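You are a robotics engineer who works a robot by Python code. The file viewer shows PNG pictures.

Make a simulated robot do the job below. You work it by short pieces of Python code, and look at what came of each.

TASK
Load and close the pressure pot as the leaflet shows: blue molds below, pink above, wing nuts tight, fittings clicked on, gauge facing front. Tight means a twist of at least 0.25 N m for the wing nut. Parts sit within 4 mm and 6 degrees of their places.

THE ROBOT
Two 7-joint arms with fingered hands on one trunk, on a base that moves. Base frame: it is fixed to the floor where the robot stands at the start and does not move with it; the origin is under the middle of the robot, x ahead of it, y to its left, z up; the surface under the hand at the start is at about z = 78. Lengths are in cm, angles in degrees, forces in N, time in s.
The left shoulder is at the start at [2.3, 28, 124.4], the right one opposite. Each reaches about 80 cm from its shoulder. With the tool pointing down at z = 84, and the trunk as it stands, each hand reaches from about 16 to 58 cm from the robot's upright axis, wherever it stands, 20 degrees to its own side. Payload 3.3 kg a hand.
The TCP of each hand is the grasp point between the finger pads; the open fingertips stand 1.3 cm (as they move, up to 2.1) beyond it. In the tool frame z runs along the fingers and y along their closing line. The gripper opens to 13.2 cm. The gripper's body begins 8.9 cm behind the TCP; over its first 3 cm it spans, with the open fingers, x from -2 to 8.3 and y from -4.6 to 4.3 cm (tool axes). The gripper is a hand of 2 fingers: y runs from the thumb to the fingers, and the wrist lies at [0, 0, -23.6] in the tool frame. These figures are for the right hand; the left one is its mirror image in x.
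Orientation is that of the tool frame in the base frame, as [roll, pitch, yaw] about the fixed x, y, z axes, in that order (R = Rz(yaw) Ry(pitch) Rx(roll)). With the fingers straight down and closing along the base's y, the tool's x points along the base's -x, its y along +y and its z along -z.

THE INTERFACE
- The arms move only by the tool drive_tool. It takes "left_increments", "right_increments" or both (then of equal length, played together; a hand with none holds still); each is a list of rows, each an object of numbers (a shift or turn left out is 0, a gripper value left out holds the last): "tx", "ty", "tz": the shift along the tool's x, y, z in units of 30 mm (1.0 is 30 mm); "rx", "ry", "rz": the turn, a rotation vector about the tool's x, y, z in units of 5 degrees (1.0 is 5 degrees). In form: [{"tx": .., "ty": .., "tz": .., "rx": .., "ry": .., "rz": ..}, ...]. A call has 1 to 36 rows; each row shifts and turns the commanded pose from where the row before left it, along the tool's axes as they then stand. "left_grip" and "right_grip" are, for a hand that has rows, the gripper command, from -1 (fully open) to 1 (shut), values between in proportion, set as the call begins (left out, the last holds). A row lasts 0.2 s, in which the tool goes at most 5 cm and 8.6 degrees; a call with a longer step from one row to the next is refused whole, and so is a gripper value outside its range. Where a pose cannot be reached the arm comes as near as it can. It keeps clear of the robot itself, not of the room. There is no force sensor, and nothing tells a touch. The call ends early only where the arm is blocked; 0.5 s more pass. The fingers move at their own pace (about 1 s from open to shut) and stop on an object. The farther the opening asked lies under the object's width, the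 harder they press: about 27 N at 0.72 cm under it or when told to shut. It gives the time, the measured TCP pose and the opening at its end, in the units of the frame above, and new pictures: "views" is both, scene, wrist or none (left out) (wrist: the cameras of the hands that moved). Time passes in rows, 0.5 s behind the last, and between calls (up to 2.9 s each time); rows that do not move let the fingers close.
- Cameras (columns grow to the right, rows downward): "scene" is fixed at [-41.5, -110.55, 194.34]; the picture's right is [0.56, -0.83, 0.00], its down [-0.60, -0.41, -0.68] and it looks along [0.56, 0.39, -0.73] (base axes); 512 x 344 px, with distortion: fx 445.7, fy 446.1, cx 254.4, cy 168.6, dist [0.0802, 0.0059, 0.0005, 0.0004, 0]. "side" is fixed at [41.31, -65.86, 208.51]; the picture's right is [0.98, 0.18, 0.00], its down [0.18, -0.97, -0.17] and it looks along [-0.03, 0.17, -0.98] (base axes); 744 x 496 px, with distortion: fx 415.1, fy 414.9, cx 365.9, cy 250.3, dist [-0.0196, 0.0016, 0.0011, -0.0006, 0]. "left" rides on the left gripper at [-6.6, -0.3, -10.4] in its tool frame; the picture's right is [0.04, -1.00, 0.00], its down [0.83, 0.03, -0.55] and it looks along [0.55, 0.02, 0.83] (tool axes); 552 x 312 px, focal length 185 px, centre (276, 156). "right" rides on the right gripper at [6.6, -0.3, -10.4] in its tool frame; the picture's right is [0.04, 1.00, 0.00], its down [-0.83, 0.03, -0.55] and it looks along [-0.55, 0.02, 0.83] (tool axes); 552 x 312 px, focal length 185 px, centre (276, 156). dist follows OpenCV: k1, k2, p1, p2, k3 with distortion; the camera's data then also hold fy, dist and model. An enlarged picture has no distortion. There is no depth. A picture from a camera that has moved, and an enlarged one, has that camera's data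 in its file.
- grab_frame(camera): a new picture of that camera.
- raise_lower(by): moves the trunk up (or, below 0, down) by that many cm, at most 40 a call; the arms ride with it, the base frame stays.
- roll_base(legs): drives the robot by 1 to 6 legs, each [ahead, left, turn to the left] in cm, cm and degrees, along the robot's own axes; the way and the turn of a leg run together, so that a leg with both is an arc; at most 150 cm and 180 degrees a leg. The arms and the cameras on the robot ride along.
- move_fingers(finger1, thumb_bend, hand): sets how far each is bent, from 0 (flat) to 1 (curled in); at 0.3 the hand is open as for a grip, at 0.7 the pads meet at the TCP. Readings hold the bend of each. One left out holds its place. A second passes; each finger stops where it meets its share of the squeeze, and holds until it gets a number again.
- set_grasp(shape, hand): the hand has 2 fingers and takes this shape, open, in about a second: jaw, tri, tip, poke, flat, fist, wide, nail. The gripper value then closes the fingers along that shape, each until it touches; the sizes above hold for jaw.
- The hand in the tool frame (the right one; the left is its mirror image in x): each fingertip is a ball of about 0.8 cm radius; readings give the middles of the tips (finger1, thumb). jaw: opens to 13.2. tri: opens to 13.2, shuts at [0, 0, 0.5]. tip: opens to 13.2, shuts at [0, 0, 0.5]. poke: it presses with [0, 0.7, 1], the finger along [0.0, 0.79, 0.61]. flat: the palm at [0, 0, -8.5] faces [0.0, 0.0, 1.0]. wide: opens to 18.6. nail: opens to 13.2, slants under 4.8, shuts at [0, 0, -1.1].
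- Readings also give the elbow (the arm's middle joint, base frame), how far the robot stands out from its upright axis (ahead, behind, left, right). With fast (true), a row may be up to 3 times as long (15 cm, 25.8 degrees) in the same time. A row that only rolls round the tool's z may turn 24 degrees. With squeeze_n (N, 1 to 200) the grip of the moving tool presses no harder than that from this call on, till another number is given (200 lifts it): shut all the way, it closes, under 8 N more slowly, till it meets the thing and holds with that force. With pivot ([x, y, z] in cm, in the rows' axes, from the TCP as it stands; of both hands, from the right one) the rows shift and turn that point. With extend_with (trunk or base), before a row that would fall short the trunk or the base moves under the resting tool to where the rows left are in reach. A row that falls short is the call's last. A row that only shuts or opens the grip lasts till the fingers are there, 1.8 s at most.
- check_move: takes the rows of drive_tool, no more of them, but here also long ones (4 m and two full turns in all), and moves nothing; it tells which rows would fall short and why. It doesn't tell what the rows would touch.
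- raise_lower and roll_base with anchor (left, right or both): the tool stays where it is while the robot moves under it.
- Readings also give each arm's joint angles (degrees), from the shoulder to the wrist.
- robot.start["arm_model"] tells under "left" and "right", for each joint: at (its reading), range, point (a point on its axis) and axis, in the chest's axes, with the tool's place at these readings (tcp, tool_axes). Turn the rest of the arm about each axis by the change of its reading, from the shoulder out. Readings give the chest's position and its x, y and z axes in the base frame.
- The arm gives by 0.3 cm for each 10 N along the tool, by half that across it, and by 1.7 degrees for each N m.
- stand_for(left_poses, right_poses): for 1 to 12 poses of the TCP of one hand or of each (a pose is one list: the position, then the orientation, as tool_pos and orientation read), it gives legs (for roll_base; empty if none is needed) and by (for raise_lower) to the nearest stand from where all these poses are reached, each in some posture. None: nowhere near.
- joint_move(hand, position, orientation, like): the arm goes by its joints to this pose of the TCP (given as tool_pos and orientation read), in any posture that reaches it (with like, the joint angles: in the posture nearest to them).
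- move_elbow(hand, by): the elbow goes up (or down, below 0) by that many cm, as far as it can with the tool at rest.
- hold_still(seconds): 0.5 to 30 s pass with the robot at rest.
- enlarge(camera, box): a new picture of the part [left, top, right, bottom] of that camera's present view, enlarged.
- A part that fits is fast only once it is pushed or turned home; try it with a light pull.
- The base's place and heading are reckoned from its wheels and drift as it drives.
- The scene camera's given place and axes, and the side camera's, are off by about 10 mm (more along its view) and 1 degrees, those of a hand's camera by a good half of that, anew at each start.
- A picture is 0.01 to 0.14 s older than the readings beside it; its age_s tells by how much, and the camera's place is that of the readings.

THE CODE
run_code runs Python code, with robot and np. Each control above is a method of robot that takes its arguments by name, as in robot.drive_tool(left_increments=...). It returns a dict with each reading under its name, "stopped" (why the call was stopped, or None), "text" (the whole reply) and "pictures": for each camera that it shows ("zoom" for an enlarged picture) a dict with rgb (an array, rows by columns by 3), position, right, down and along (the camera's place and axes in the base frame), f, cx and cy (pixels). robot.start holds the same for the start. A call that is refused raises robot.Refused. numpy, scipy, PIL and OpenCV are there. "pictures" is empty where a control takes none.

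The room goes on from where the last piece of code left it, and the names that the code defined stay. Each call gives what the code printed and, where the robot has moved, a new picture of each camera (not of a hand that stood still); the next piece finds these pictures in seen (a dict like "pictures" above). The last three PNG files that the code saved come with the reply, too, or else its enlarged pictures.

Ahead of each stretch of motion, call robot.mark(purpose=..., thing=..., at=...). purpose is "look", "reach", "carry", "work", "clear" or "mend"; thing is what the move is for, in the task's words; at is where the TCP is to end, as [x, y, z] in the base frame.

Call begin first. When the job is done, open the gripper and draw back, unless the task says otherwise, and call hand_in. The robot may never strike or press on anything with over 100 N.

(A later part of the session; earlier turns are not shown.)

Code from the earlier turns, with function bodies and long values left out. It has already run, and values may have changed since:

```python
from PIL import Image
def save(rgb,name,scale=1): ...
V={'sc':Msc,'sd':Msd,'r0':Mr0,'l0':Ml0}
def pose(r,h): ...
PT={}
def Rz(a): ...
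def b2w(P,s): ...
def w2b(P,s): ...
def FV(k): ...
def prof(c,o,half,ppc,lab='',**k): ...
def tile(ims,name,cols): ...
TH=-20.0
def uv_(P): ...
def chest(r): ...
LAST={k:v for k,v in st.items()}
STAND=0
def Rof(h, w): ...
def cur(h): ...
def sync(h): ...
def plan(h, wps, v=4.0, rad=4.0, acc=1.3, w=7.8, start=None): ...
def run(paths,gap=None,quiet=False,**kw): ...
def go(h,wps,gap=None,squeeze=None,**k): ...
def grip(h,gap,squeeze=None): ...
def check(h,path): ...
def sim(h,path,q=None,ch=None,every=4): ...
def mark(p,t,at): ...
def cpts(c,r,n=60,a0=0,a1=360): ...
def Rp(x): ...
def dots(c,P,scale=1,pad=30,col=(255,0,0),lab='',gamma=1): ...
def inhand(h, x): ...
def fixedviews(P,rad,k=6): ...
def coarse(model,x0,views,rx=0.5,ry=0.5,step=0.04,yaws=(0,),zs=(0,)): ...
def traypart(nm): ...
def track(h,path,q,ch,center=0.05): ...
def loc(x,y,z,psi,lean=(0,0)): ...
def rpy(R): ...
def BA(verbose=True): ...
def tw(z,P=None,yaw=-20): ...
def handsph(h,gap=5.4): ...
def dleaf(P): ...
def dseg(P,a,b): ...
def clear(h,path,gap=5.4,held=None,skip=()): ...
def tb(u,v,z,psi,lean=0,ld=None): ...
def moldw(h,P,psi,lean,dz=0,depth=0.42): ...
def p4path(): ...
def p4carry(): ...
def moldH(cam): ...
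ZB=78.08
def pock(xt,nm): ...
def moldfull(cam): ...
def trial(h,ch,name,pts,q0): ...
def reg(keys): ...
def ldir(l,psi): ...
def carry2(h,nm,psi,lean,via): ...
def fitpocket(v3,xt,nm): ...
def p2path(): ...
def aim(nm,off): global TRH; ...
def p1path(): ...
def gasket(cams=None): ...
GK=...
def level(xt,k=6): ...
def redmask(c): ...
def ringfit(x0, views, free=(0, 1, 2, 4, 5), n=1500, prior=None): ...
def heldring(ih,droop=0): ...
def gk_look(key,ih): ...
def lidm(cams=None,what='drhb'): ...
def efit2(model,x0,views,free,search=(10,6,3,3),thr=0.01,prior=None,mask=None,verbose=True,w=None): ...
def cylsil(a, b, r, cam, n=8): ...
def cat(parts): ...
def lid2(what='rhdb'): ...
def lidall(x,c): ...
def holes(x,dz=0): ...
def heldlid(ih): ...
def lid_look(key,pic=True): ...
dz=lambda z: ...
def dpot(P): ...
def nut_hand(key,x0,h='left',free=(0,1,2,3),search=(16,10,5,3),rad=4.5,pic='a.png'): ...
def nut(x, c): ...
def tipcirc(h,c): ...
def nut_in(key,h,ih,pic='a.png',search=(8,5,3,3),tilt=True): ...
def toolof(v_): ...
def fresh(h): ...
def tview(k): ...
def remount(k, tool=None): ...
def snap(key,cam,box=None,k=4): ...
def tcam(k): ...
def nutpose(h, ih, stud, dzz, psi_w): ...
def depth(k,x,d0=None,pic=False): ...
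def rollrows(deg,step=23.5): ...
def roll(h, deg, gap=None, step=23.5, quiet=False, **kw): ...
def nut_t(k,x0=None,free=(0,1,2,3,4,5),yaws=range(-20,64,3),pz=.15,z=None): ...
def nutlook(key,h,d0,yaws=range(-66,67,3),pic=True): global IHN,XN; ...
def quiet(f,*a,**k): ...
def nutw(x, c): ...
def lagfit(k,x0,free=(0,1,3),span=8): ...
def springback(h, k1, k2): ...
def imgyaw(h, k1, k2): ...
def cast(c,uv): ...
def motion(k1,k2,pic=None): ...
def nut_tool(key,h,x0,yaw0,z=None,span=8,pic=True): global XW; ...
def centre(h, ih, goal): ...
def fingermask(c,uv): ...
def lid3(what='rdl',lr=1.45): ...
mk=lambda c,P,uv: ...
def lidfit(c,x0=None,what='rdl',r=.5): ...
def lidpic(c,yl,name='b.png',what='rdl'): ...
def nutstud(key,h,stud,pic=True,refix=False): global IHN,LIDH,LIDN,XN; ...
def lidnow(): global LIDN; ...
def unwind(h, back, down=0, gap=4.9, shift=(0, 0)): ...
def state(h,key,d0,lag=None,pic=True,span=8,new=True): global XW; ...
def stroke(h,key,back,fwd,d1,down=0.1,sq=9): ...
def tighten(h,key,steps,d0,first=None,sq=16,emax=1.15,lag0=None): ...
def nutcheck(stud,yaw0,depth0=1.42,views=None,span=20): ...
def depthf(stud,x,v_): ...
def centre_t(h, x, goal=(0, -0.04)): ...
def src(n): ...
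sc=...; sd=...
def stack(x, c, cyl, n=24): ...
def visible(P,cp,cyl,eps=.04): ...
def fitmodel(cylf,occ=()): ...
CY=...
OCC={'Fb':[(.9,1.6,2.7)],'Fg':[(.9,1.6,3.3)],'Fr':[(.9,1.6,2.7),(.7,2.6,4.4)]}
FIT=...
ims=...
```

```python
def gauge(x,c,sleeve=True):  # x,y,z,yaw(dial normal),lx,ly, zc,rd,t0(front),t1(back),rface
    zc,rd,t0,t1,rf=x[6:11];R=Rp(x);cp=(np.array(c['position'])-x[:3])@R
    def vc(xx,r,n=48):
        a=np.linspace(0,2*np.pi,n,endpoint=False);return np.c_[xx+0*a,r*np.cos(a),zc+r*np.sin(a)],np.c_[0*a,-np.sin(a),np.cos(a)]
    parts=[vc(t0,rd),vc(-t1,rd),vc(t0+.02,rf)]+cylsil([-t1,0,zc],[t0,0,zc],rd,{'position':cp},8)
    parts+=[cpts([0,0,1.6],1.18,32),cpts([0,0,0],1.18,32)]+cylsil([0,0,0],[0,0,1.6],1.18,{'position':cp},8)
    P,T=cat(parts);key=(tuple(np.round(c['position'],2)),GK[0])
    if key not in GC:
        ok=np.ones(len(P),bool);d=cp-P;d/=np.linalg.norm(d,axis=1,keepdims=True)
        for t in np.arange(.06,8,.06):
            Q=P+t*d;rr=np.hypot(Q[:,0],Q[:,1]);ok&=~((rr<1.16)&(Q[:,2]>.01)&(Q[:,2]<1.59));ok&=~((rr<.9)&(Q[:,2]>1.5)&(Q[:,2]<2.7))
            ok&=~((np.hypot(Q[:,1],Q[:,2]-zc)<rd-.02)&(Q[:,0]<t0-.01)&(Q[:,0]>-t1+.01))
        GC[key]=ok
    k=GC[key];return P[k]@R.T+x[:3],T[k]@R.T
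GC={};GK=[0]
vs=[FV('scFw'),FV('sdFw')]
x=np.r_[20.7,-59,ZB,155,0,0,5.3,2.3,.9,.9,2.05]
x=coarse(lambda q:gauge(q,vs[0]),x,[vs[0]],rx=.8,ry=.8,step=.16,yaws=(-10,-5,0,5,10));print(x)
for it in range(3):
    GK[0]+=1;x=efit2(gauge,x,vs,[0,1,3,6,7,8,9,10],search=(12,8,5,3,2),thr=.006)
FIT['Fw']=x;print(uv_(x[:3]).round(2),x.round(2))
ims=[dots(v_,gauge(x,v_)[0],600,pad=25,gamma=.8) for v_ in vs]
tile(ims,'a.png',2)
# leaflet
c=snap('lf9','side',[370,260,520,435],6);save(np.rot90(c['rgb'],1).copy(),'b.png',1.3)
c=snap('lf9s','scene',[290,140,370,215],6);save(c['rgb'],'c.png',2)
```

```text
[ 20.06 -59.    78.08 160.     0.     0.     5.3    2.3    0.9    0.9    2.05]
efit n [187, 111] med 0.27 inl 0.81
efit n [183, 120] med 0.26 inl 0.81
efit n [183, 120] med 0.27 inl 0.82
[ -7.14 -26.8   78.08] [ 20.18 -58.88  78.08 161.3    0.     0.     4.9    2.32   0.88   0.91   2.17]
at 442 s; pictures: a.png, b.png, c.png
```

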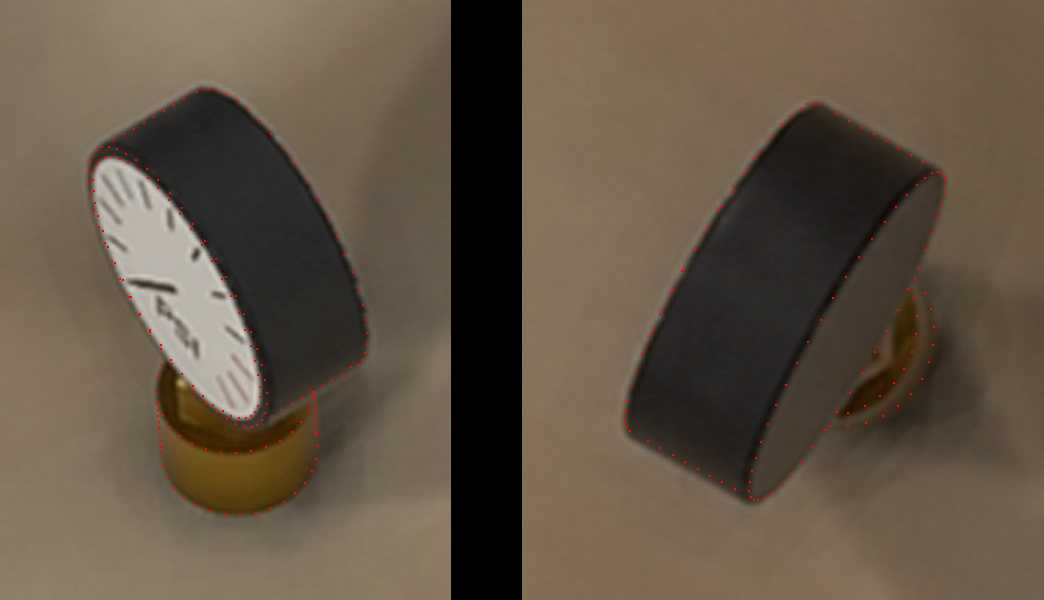

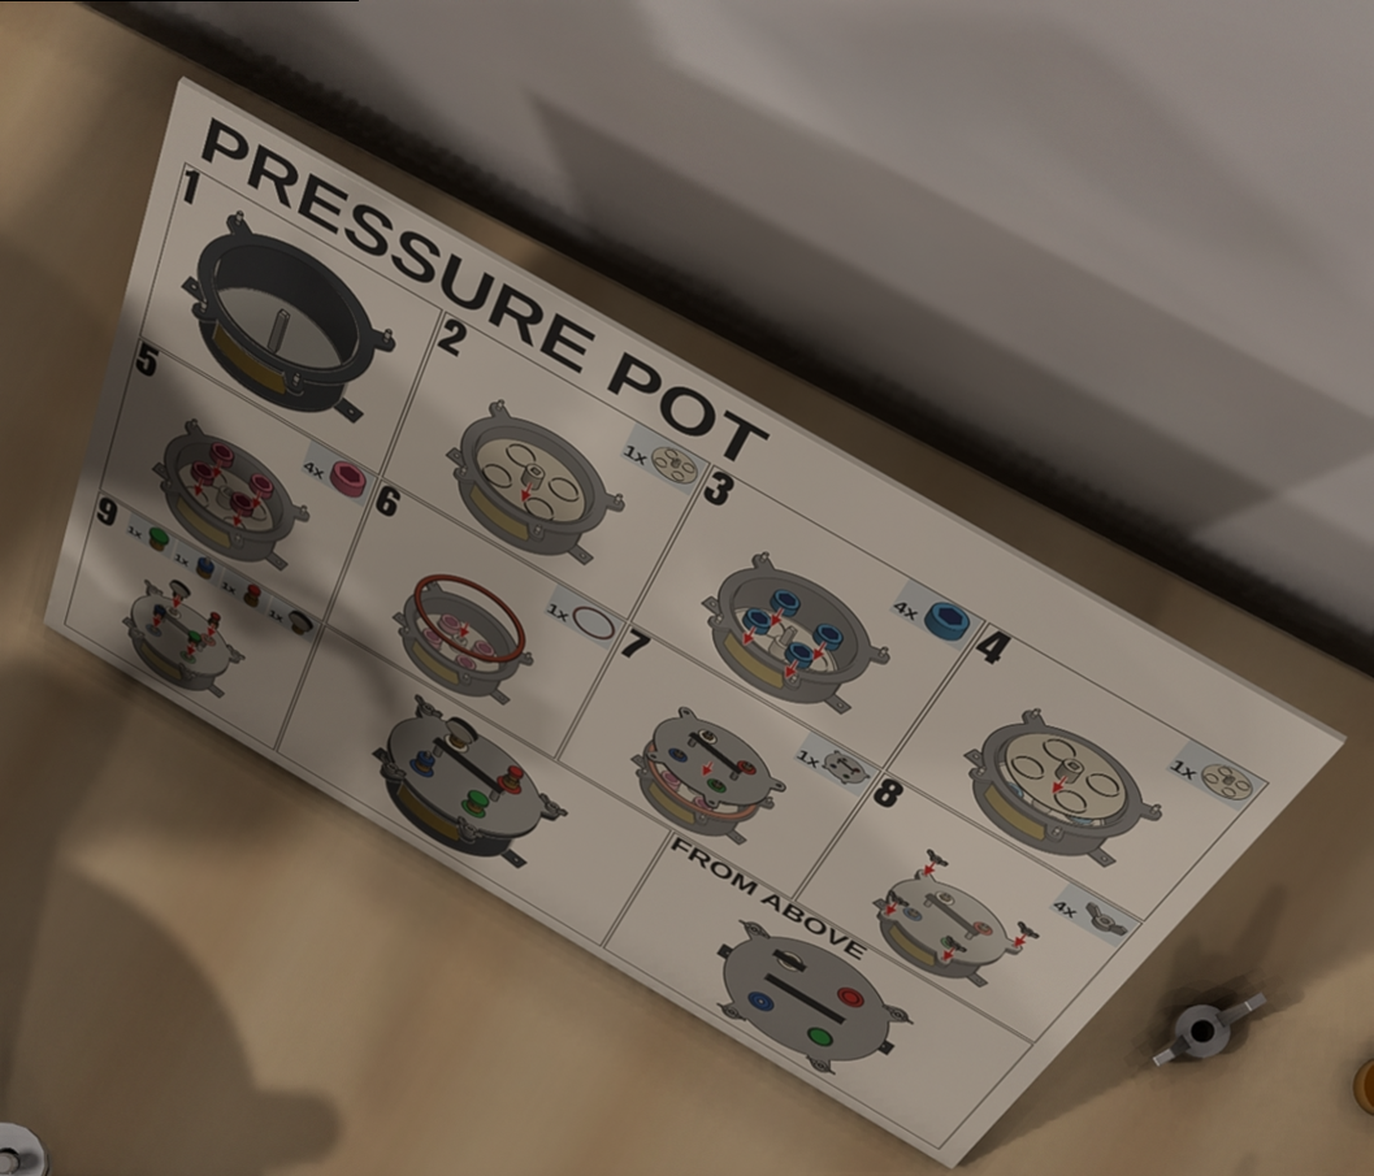

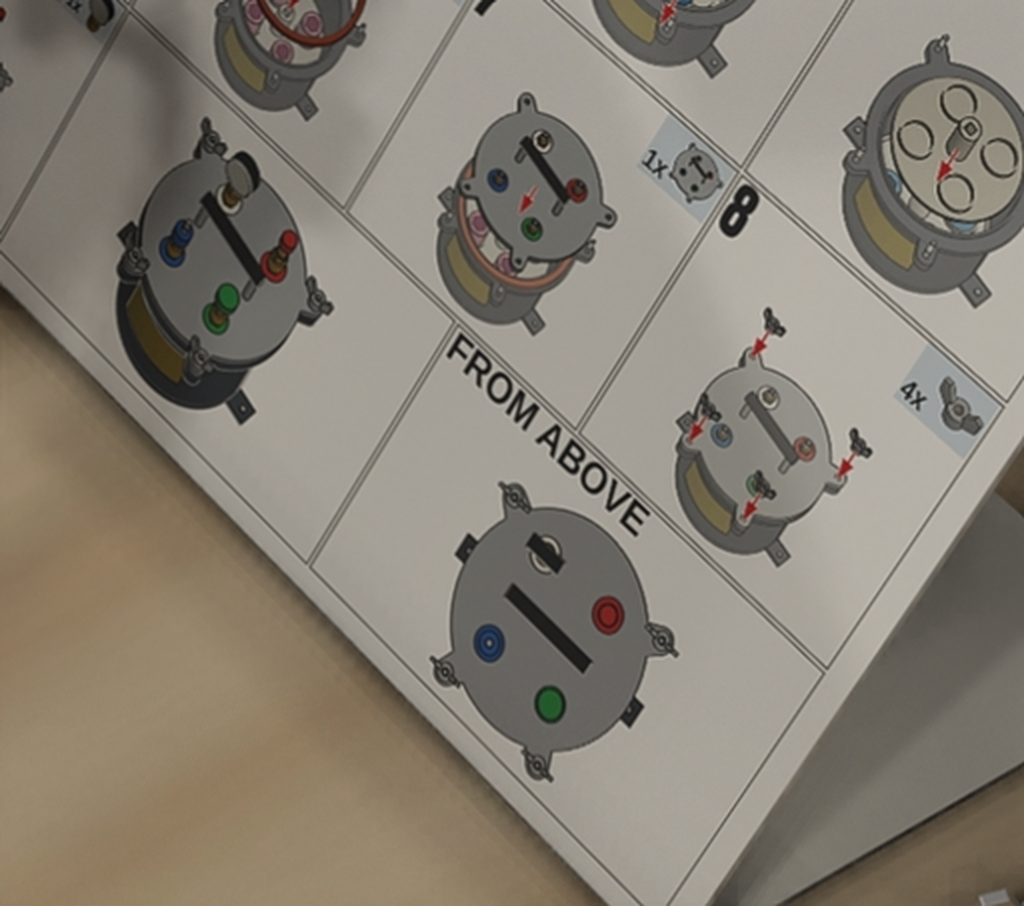

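```python
sync('left')
def fgrasp(h,n,zc,psi_t,lean=0,ld=None):
    w=tb(0,0,0,psi_t,lean,ld);R=Rof(h,w[3:]);w[:3]=w2b(FIT[n][:3]+[0,0,zc],STAND)-R@np.array([0,0,.47]);return w
for ps,ln in[(180,16),(185,15),(170,17),(190,15)]:
    G=fgrasp('left','Fb',3.25,ps,ln);c0=cur('left')
    H=G+dz(4.2)+np.r_[Rz(TH)[:2,:2]@[-.5,0],0,0,0,0]
    mid=tb(30,41,97,ps-45,ln*.7,ps)
    wps=[c0+dz(5.5)+[0,0,0,0,0,0],mid,H]
    pa=plan('left',wps,v=4.0);full=np.vstack([pa,plan('left',[G],start=H)])
    Q,E=track('left',full,np.array(LAST['left_joint angles']),chest(LAST));print(ps,ln,len(pa),'err',E.max().round(2),Q[-1].round(0),Q.min(0).round(0),Q.max(0).round(0))
    clear('left',full,5.0,skip=('nutBL','Fb'))
```

```text
180 16 36 err 6.81 [  57.   59. -116.   16.  -30.   34.   34.] [  57.   37. -147.   16.  -84.   -8. -115.] [152.  97. -77. 133. -30.  34.  34.]
clear {'pot': (1.0, 0, [8.0, 11.0, 96.0]), 'wall': (4.4, 1, [44.0, 48.0, 82.0]), 'bench': (2.2, 1, [44.0, 48.0, 82.0]), 'handle': (2.6, 4, [8.0, 11.0, 96.0])}
185 15 36 err 19.99 [  58.   57. -124.   15.  -27.   37.   46.] [  58.   37. -147.   15.  -84.   -8. -115.] [170.  96. -76. 133. -27.  37.  46.]
clear {'pot': (1.0, 0, [8.0, 11.0, 96.0]), 'wall': (4.1, 1, [44.0, 48.0, 82.0]), 'bench': (2.2, 1, [44.0, 48.0, 82.0]), 'handle': (2.6, 4, [8.0, 11.0, 96.0])}
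170 17 35 err 12.76 [  55.   60. -113.   17.  -27.   36.   24.] [  55.   37. -147.   17.  -84.   -8. -115.] [162.  99. -81. 134. -27.  36.  24.]
clear {'pot': (1.0, 0, [8.0, 11.0, 95.0]), 'wall': (3.8, 0, [44.0, 48.0, 82.0]), 'bench': (2.2, 1, [44.0, 48.0, 82.0]), 'handle': (2.6, 4, [8.0, 11.0, 95.0])}
190 15 37 err 20.27 [  59.   57. -125.   16.  -28.   36.   50.] [  57.   37. -147.   16.  -84.   -8. -115.] [170.  95. -69. 133. -28.  36.  50.]
clear {'pot': (1.0, 0, [8.0, 11.0, 96.0]), 'wall': (3.8, 1, [44.0, 48.0, 82.0]), 'bench': (2.2, 1, [44.0, 48.0, 82.0]), 'handle': (2.6, 4, [8.0, 11.0, 96.0])}
at 442 s; pictures: none, as the robot has not moved
```

```python
G=fgrasp('left','Fb',3.25,180,18);c0=cur('left');H=G+dz(4.2)
mid=tb(30,41,97,135,13,180)
pa=plan('left',[c0+dz(5.5),mid,H],v=4.0);full=np.vstack([pa,plan('left',[G],start=H)])
q=sim('left',full,every=3)
r=check('left',full)
print(uv_(b2w(np.array(LAST['chest position'])+np.array(LAST['chest axes']).T@[1.56,28.26,0],STAND)))
```

```text
0 [ 46.5 -28.2  95.5 -86.7   0.2  -0.2] [ 108.   36. -119.  127.  -67.    0. -115.] 0.01 elbow [ 61. -17. 134.]
3 [ 48.4 -27.   99.9 -74.9  -0.5   0.1] [ 116.   41. -117.  131.  -71.    7. -104.] 0.0 elbow [ 62. -14. 137.]
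6 [ 51.9 -24.7  99.6 -51.9  -1.9   0.6] [ 117.   50. -120.  133.  -73.    5.  -87.] 0.0 elbow [ 64. -10. 136.]
9 [ 55.4 -22.4  99.2 -28.9  -3.4   1.1] [ 119.   58. -122.  134.  -76.    2.  -72.] 0.0 elbow [ 65.  -6. 135.]
12 [ 59.  -20.1  98.9  -6.   -4.8   1.7] [ 120.   67. -124.  133.  -79.   -1.  -59.] 0.0 elbow [ 66.  -2. 133.]
15 [ 62.5 -17.9  98.5  17.   -6.2   2.2] [ 123.   75. -125.  130.  -83.   -3.  -46.] 0.0 elbow [ 66.   2. 132.]
18 [ 66.1 -15.6  98.2  40.   -7.6   2.7] [ 132.   82. -135.  126.  -84.   -6.  -34.] 0.01 elbow [ 65.   5. 130.]
20 [ 68.4 -14.   97.9  55.3  -8.6   3.1] [ 144.   85. -147.  121.  -84.   -7.  -26.] 0.35 elbow [ 65.   7. 130.]
21 [ 69.6 -13.3  97.8  62.9  -9.    3.3] [ 144.   86. -147.  118.  -84.   -8.  -22.] 0.78 elbow [ 65.   7. 130.]
22 [ 70.8 -12.5  97.7  70.6  -9.5   3.4] [ 144.   85. -147.  115.  -84.   -8.  -16.] 1.51 elbow [ 65.   7. 130.]
23 [ 72.  -11.7  97.6  78.3 -10.    3.6] [ 148.   85. -147.  113.  -84.   -7.  -12.] 4.43 elbow [ 65.   7. 130.]
24 [ 73.2 -11.   97.4  85.9 -10.5   3.8] [ 170.   90. -147.  113.  -84.   -8.   -9.] 19.36 elbow [ 64.   9. 129.]
27 [ 76.7  -8.7  97.1 108.9 -11.9   4.3] [ 94.  98. -95. 105. -81. -11.   0.] 0.0 elbow [ 63.  12. 128.]
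30 [ 83.6  -7.5  92.8 131.8 -14.    5.1] [  90.   94. -103.   85.  -64.   -8.    7.] 0.0 elbow [ 64.  10. 127.]
33 [ 91.2  -6.7  87.4 153.6 -16.3   5.9] [  78.   79. -113.   54.  -44.    9.   22.] 0.01 elbow [ 66.   4. 125.]
36 [ 93.3  -6.5  85.4 159.5 -16.9   6.2] [  70.   72. -114.   40.  -37.   18.   29.] 0.0 elbow [ 66.   1. 123.]
39 [ 93.3  -6.5  81.8 159.5 -16.9   6.2] [  60.   65. -114.   30.  -29.   25.   34.] 0.0 elbow [ 65.  -2. 120.]
check 36 left hand would fall short: row 19, 20, 21, 22, 23, 24, 25, 26, 27 (row 19: joint 3, 5 at its end (1 is at the shoulder); short by 0.8 cm and 4.0 degrees; another posture of the arm reaches the last pose; with extend_with the robot looks for a place from which the rows are in reach)
left fingertips at the last pose, as now bent (base frame): [[92.4, -10.0, 81.3], [94.7, -3.7, 81.4]]
[-10.23923826  32.84438641 127.977206  ]
at 442 s; pictures: scene, side
```

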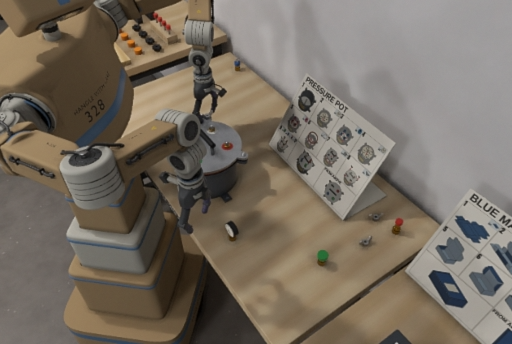

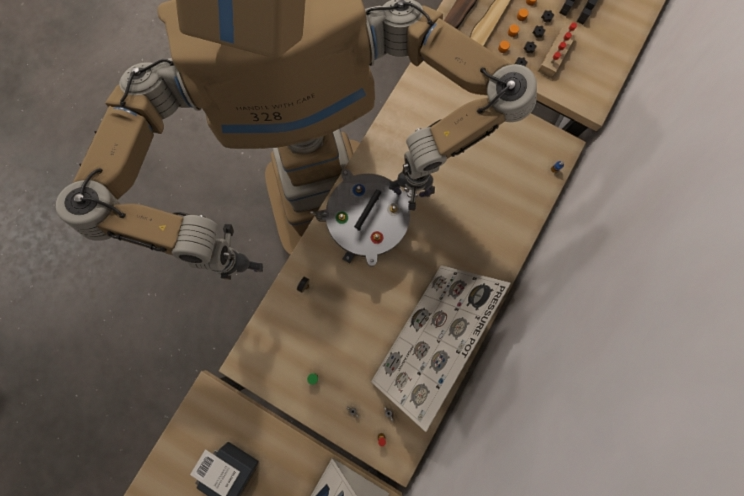

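```python
G=fgrasp('left','Fb',3.25,178,17);c0=cur('left');H=G+dz(3.6)
p1=c0+dz(4.3);p1[3]+=2
wps=[p1,tb(14,19,98.3,-20),tb(28,35,91.5,95,2,178),H+dz(2.5)+np.r_[Rz(TH)[:2,:2]@[-1.5,-1],0,-8,1.5,0],H]
pa=plan('left',wps,v=4.0);full=np.vstack([pa,plan('left',[G],start=H)])
q=sim('left',full,every=4);print(len(pa))
r=check('left',full);clear('left',full,5.0,skip=('Fb',));clear('left',pa,5.0,skip=('nutBL',))
clear('left',pa[4:],5.0)
```

```text
0 [ 46.5 -28.2  95.5 -86.3   0.2  -0.2] [ 108.   36. -119.  127.  -67.    0. -115.] 0.01 elbow [ 61. -17. 134.]
4 [ 50.6 -25.7  98.6 -63.2   0.1  -0.1] [ 114.   47. -119.  130.  -71.    5.  -99.] 0.0 elbow [ 64. -12. 135.]
8 [ 56.2 -22.4  97.8 -32.2  -0.1   0.1] [ 116.   60. -123.  128.  -74.    3.  -83.] 0.0 elbow [ 65.  -5. 134.]
12 [ 61.3 -19.7  96.   -1.2  -0.6   0.3] [ 115.   70. -126.  122.  -75.    0.  -67.] 0.0 elbow [ 66.  -1. 132.]
16 [ 66.3 -17.   94.1  29.8  -1.1   0.5] [ 114.   77. -127.  113.  -75.   -2.  -52.] 0.0 elbow [ 66.   3. 130.]
20 [ 71.4 -14.3  92.3  60.8  -1.6   0.7] [ 112.   82. -128.  101.  -72.   -2.  -36.] 0.0 elbow [ 66.   5. 129.]
24 [ 77.7 -11.7  90.7  91.6  -4.7   2. ] [ 109.   84. -129.   87.  -66.   -1.  -20.] 0.0 elbow [ 65.   6. 128.]
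28 [ 85.   -9.2  89.2 122.1  -9.7   4.3] [ 103.   82. -130.   71.  -54.    5.   -2.] 0.0 elbow [ 66.   5. 127.]
32 [ 92.   -6.8  87.2 151.6 -14.7   6.4] [  86.   75. -130.   48.  -38.   19.   25.] 0.01 elbow [ 66.   2. 125.]
36 [ 93.3  -6.5  82.7 157.5 -15.8   6.4] [  66.   66. -127.   33.  -24.   28.   40.] 0.01 elbow [ 65.  -1. 121.]
37 [ 93.3  -6.5  81.8 157.5 -15.8   6.4] [  63.   64. -126.   29.  -22.   30.   42.] 0.01 elbow [ 65.  -2. 120.]
35
check 36 every row is in reach
left fingertips at the last pose, as now bent (base frame): [[92.3, -9.9, 81.3], [94.8, -3.8, 81.4]]
clear {'pot': (1.0, 0, [8.0, 11.0, 96.0]), 'wall': (4.3, 0, [44.0, 48.0, 82.0]), 'bench': (2.2, 1, [44.0, 48.0, 82.0]), 'handle': (2.6, 4, [8.0, 11.0, 96.0]), 'nutBL': (-0.2, 0, [8.0, 11.0, 96.0])}
clear {'pot': (1.0, 0, [8.0, 11.0, 96.0]), 'wall': (4.3, 0, [44.0, 48.0, 85.0]), 'Fb': (1.6, 0, [44.0, 48.0, 85.0]), 'handle': (2.6, 4, [8.0, 11.0, 96.0])}
clear {'pot': (2.6, 0, [11.0, 15.0, 99.0]), 'wall': (4.3, 0, [44.0, 48.0, 85.0]), 'Fb': (1.6, 0, [44.0, 48.0, 85.0]), 'nutBL': (0.5, 0, [11.0, 15.0, 99.0])}
at 442 s; pictures: scene, side
```

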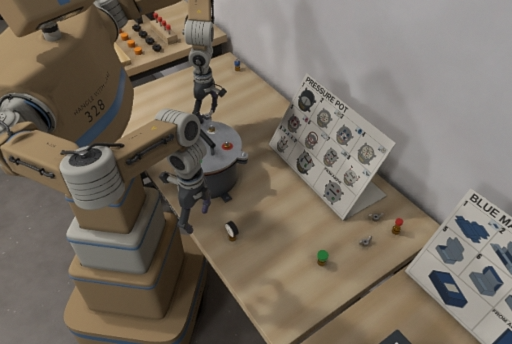

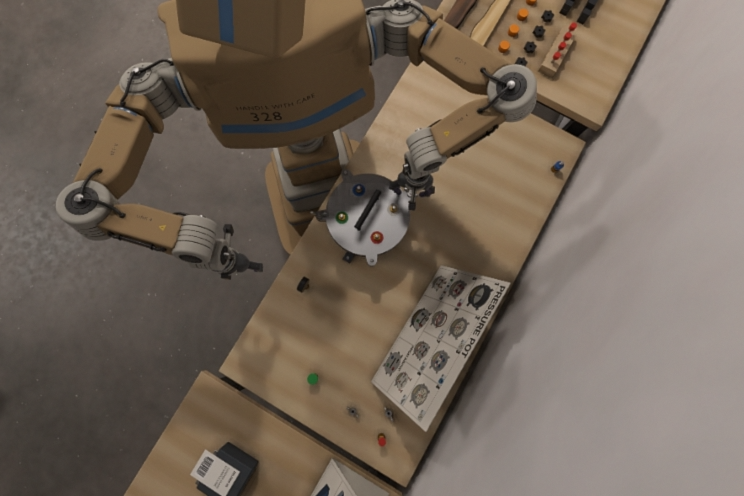

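```python
wps[0]=c0+dz(4.9);wps[1]=tb(14,19,99,-20)
pa=plan('left',wps,v=4.0);assert 'every row' in check('left',pa)['text']
mark('reach','blue fitting',G)
run({'left':pa},{'left':4.9})
c=snap('fb0','left',None,4);x=FIT['Fb'].copy();m=fitmodel(CY['Fb'],OCC['Fb'])
dots(c,m(x,c)[0],800,pad=120,gamma=.8).save('a.png')
```

```text
check 36 every row is in reach
left fingertips at the last pose, as now bent (base frame): [[92.2, -9.9, 84.8], [94.8, -3.7, 84.9]]
left t 450.6 meas [ 93.43  -6.82  85.3  157.12 -15.79   6.56] err [ 0.16 -0.33 -0.08 -0.34 -0.03  0.19] gap 5.08 q [70.1, 70.5, -115.5, 37.1, -36.2, 22.3, 27.2] elb [65.37, -0.18, 123.07]
at 451 s; pictures: scene, left, side, a.png
```

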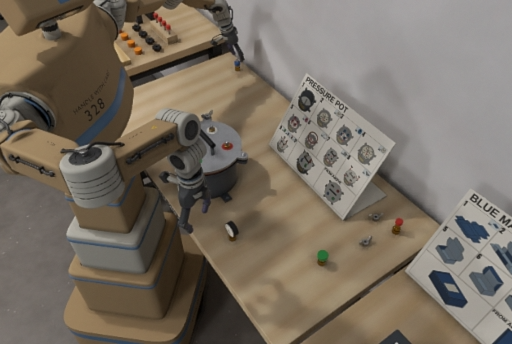

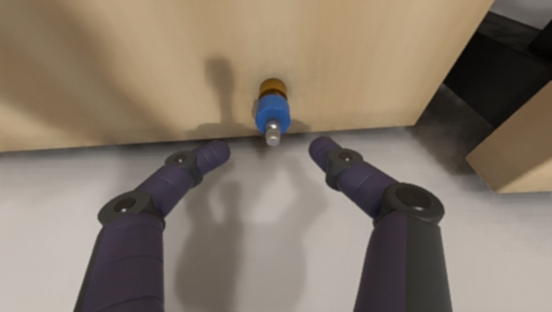

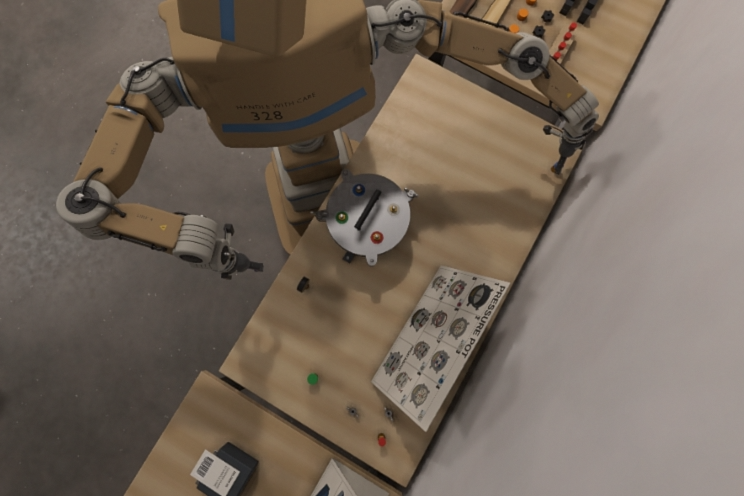

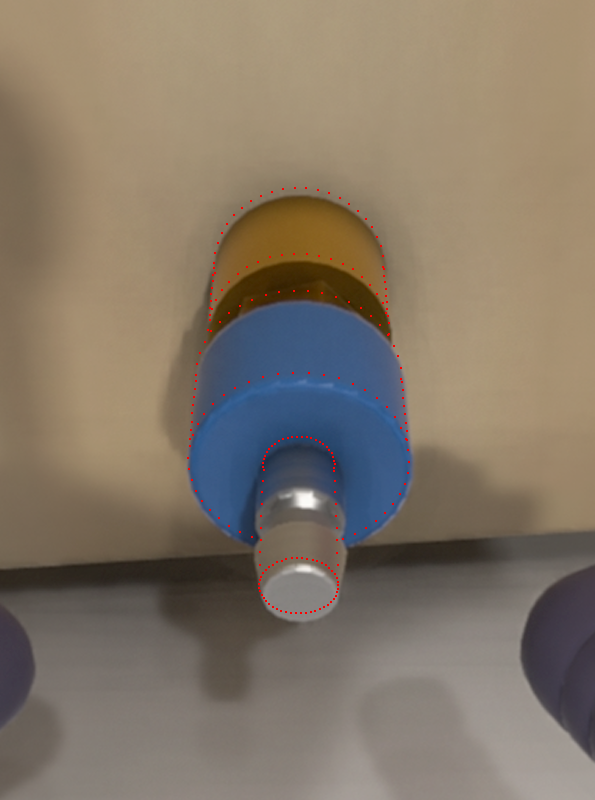

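```python
m=fitmodel(CY['Fb'],OCC['Fb'])
x1=efit2(m,FIT['Fb'],[c],[0,1],search=(8,5,3,2),thr=.006);print((x1-FIT['Fb'])[:3].round(2))
x2=efit2(m,x1,[c],[0,1,2],search=(4,3,2),thr=.006);print((x2-FIT['Fb'])[:3].round(2))
x3=efit2(m,x1,[c],[0,1,6,7,8,9,10,11,12],search=(4,3,2),thr=.006);print((x3-FIT['Fb'])[:3].round(2),x3[6:].round(2))
FIT['Fb'][:2]=x1[:2]
G=fgrasp('left','Fb',3.25,178,17)
go('left',[G],v=2.0)
c=snap('fb1','left',None,4);m=fitmodel(CY['Fb'],OCC['Fb'])
x1=efit2(m,FIT['Fb'],[c],[0,1],search=(8,5,3,2),thr=.006);print((x1-FIT['Fb'])[:3].round(2))
x2=efit2(m,x1,[c],[0,1,2],search=(4,3,2),thr=.006);print((x2-FIT['Fb'])[:3].round(2))
for x in(x1,x2):
    ih=inhand('left',x);print('grip point in tool',(ih[0]+ih[1]@[0,0,3.25]).round(2))
print(LAST['left_fingertips'])
dots(c,m(x1,c)[0],800,pad=160,gamma=.8).save('a.png')
```

```text
efit n [221] med 0.68 inl 0.69
[ 0.09 -0.03  0.  ]
efit n [226] med 0.52 inl 0.71
[ 0.06 -0.02  0.05]
efit n [226] med 0.27 inl 0.82
[ 0.12 -0.05  0.  ] [1.19 1.6  1.29 2.59 4.09 0.41 6.09]
left t 451.8 meas [ 93.7   -6.75  81.69 157.03 -15.82   6.49] err [ 0.34 -0.22 -0.09 -0.43 -0.06  0.13] gap 5.08 q [59.8, 63.2, -118.5, 25.7, -25.9, 30.2, 35.5] elb [64.54, -2.36, 119.22]
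efit n [228] med 0.94 inl 0.56
[0.14 0.07 0.  ]
efit n [223] med 0.72 inl 0.62
[ 0.16  0.06 -0.03]
grip point in tool [-0.26 -0.19  0.3 ]
grip point in tool [-0.24 -0.19  0.34]
[[-0.04, 3.28, 0.52], [0.0, -3.32, 0.46]]
at 452 s; pictures: scene, left, side, a.png
```

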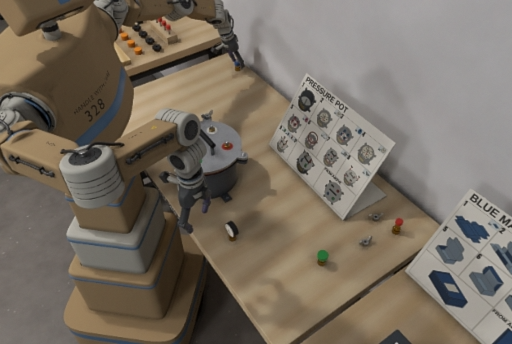

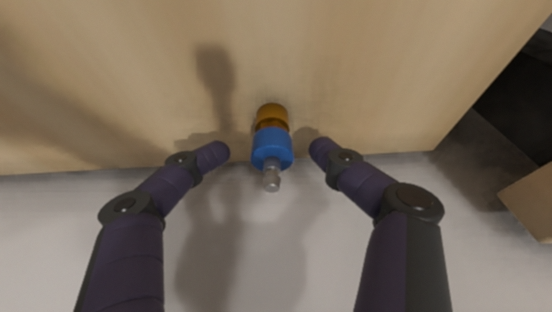

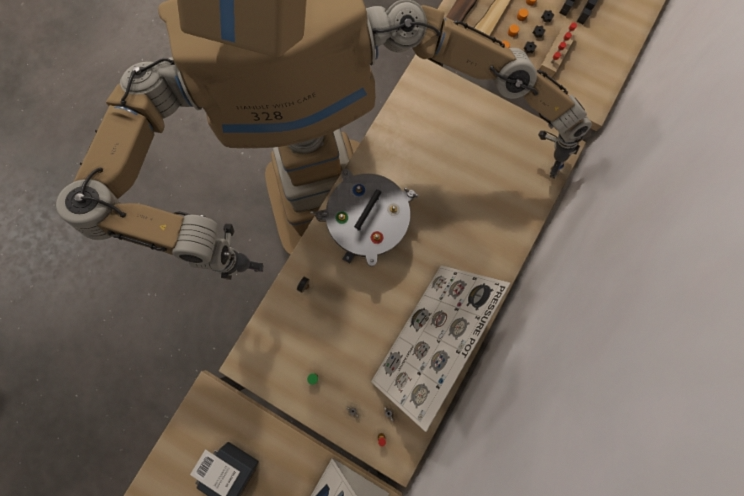

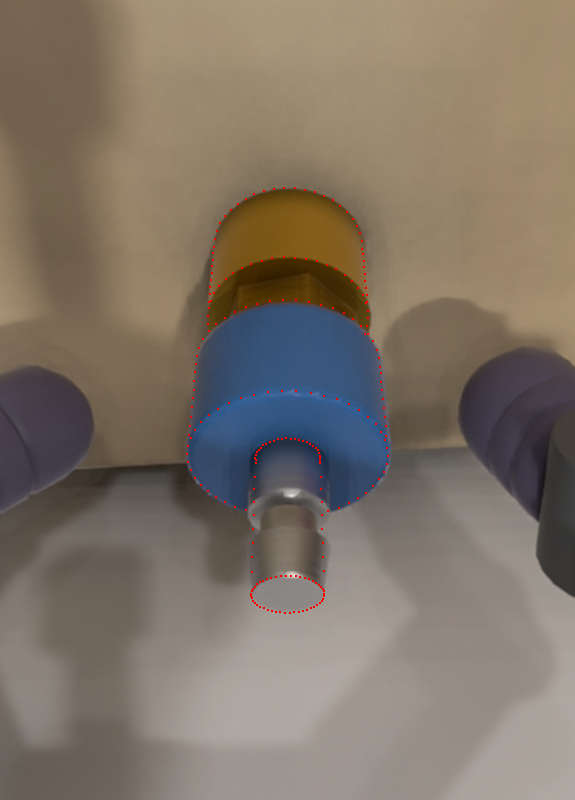

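```python
FIT['Fb'][6:]=[1.19,1.6,1.29,2.59,4.1,.42,6.1]
def fit_hand(key,h,n,x0,free=(0,1),zc=3.25,prior=None,pic=True,search=(8,5,3,2),mask=None):
    c=snap(key,h,[205,60,345,240],6);m=fitmodel(CY[n],OCC[n]) if n!='Fw' else gauge
    x=coarse(lambda q:m(q,c),x0,[c],rx=.4,ry=.4,step=.08)
    x=efit2(m,x,[c],list(free),search=search,thr=.006,prior=prior,mask=mask);ih=inhand(h,x)
    g=ih[0]+ih[1]@[0,0,zc];ax=ih[1][:,2];t=(.47-g[2])/ax[2]
    print(key,'moved',(x-x0)[:6].round(2),'axis at tip height',(g+t*ax).round(2),'grip height',round(zc+t,2),'axis',ax.round(3))
    if pic: dots(c,m(x,c)[0],800,pad=160,gamma=.8).save('a.png')
    return x,ih,g+t*ax
x,ih,g=fit_hand('fb1','left','Fb',x1,pic=False)
w=cur('left');d=Rof('left',w[3:])@np.r_[g[0]+.02,g[1]+.03,0];d[2]=0;print(d)
run({'left':np.array([w+np.r_[d,0,0,0]])})
x,ih,g=fit_hand('fb2','left','Fb',x)
```

```text
efit n [213] med 1.08 inl 0.48
fb1 moved [0.   0.01 0.   0.   0.   0.  ] axis at tip height [-0.31 -0.2   0.47] grip height 3.07 axis [ 0.294 -0.003 -0.956]
[-0.19122275  0.26103689  0.        ]
left t 452.3 meas [ 93.26  -6.61  81.75 157.11 -15.7    6.52] err [ 0.09 -0.35 -0.03 -0.34  0.06  0.15] gap 5.08 q [60.4, 64.6, -117.7, 28.5, -26.5, 28.3, 34.8] elb [64.9, -1.63, 119.75]
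efit n [187] med 0.74 inl 0.58
fb2 moved [-0.16 -0.12  0.    0.    0.    0.  ] axis at tip height [ 0.07 -0.07  0.47] grip height 3.24 axis [ 0.292 -0.002 -0.956]
at 452 s; pictures: scene, side, a.png
```

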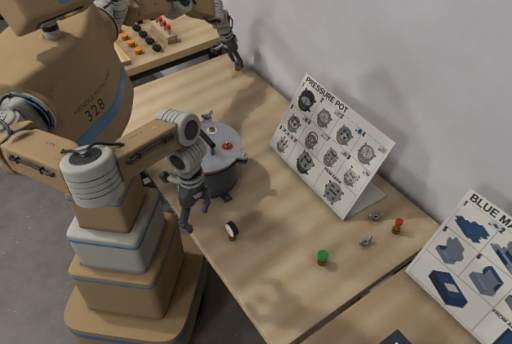

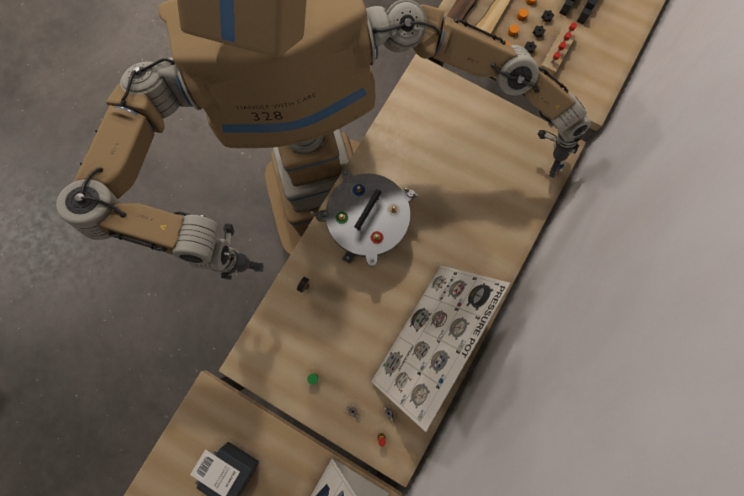

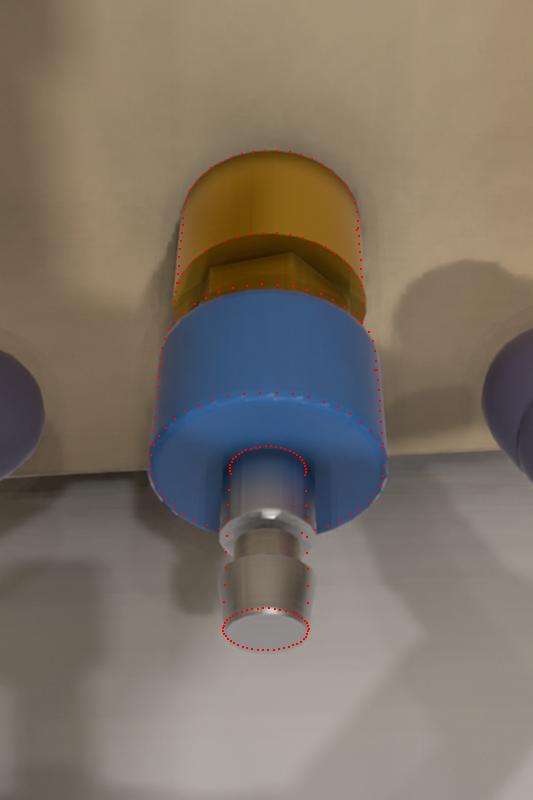

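```python
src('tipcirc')
sc,sd=fixedviews(FIT['Fb'][:3]+[0,0,4],5,6)
p,R=pose(LAST,'left');tips=[b2w(p+R@np.array(t),STAND) for t in LAST['left_fingertips']]
def ballpts(P,r,c,n=24):
    d=P-c['position'];d/=np.linalg.norm(d);e1=np.cross(d,[0,0,1.]);e1/=np.linalg.norm(e1);e2=np.cross(d,e1);a=np.linspace(0,2*np.pi,n,endpoint=False)
    return P+r*(np.cos(a)[:,None]*e1+np.sin(a)[:,None]*e2)
m=fitmodel(CY['Fb'],OCC['Fb'])
tile([dots(v_,np.vstack([m(x,v_)[0][::2]]+[ballpts(t,.8,v_) for t in tips]),800,pad=30,gamma=.7) for v_ in(sc,sd)],'a.png',2)
```

```text
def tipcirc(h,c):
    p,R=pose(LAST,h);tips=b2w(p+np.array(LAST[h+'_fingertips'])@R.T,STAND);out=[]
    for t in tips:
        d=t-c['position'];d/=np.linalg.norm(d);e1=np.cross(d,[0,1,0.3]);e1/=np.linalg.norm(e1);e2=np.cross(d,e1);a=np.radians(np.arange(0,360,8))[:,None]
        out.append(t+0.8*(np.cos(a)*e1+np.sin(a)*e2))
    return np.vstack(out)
at 452 s; pictures: a.png
```

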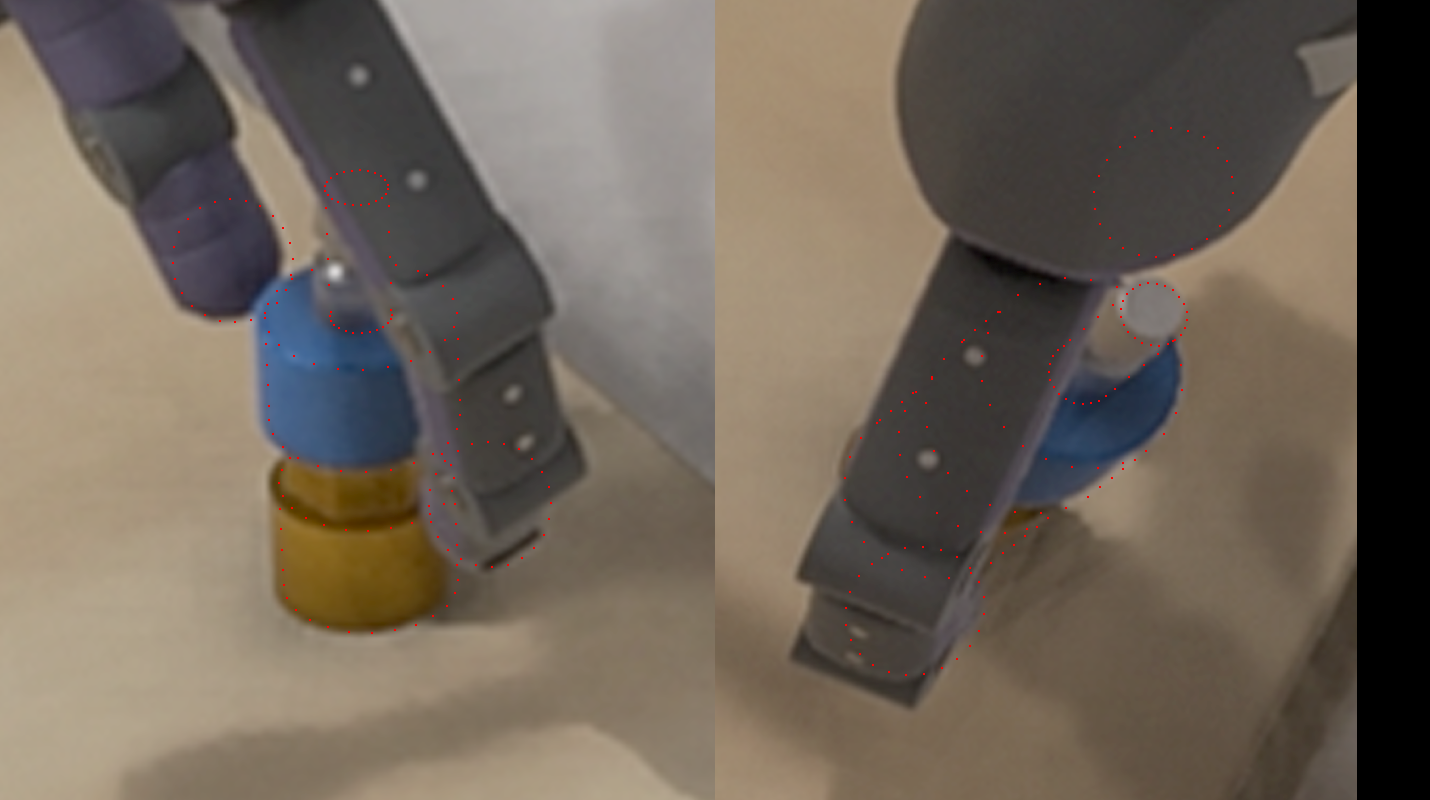

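```python
grip('left',0,6)
mk2=lambda c,P,uv:~fingermask(c,uv)
x,ih,g=fit_hand('fb3','left','Fb',x,free=(0,1,4,5),mask=None)
```

```text
left t 454.4 meas [ 93.28  -6.64  81.78 157.11 -15.7    6.52] err [ 0.11 -0.38  0.   -0.34  0.06  0.15] gap 2.29 q [60.5, 64.6, -117.8, 28.4, -26.5, 28.4, 34.8] elb [64.9, -1.63, 119.75]
 tips [[-0.01, 1.85, 0.5], [0.06, -1.92, 0.43]] bend [0.64, 0.63]
efit n [205] med 0.98 inl 0.51
fb3 moved [-0.06 -0.1   0.    0.    1.12 -0.82] axis at tip height [0.1  0.05 0.47] grip height 3.28 axis [ 0.315  0.004 -0.949]
at 454 s; pictures: scene, left, side, a.png
```

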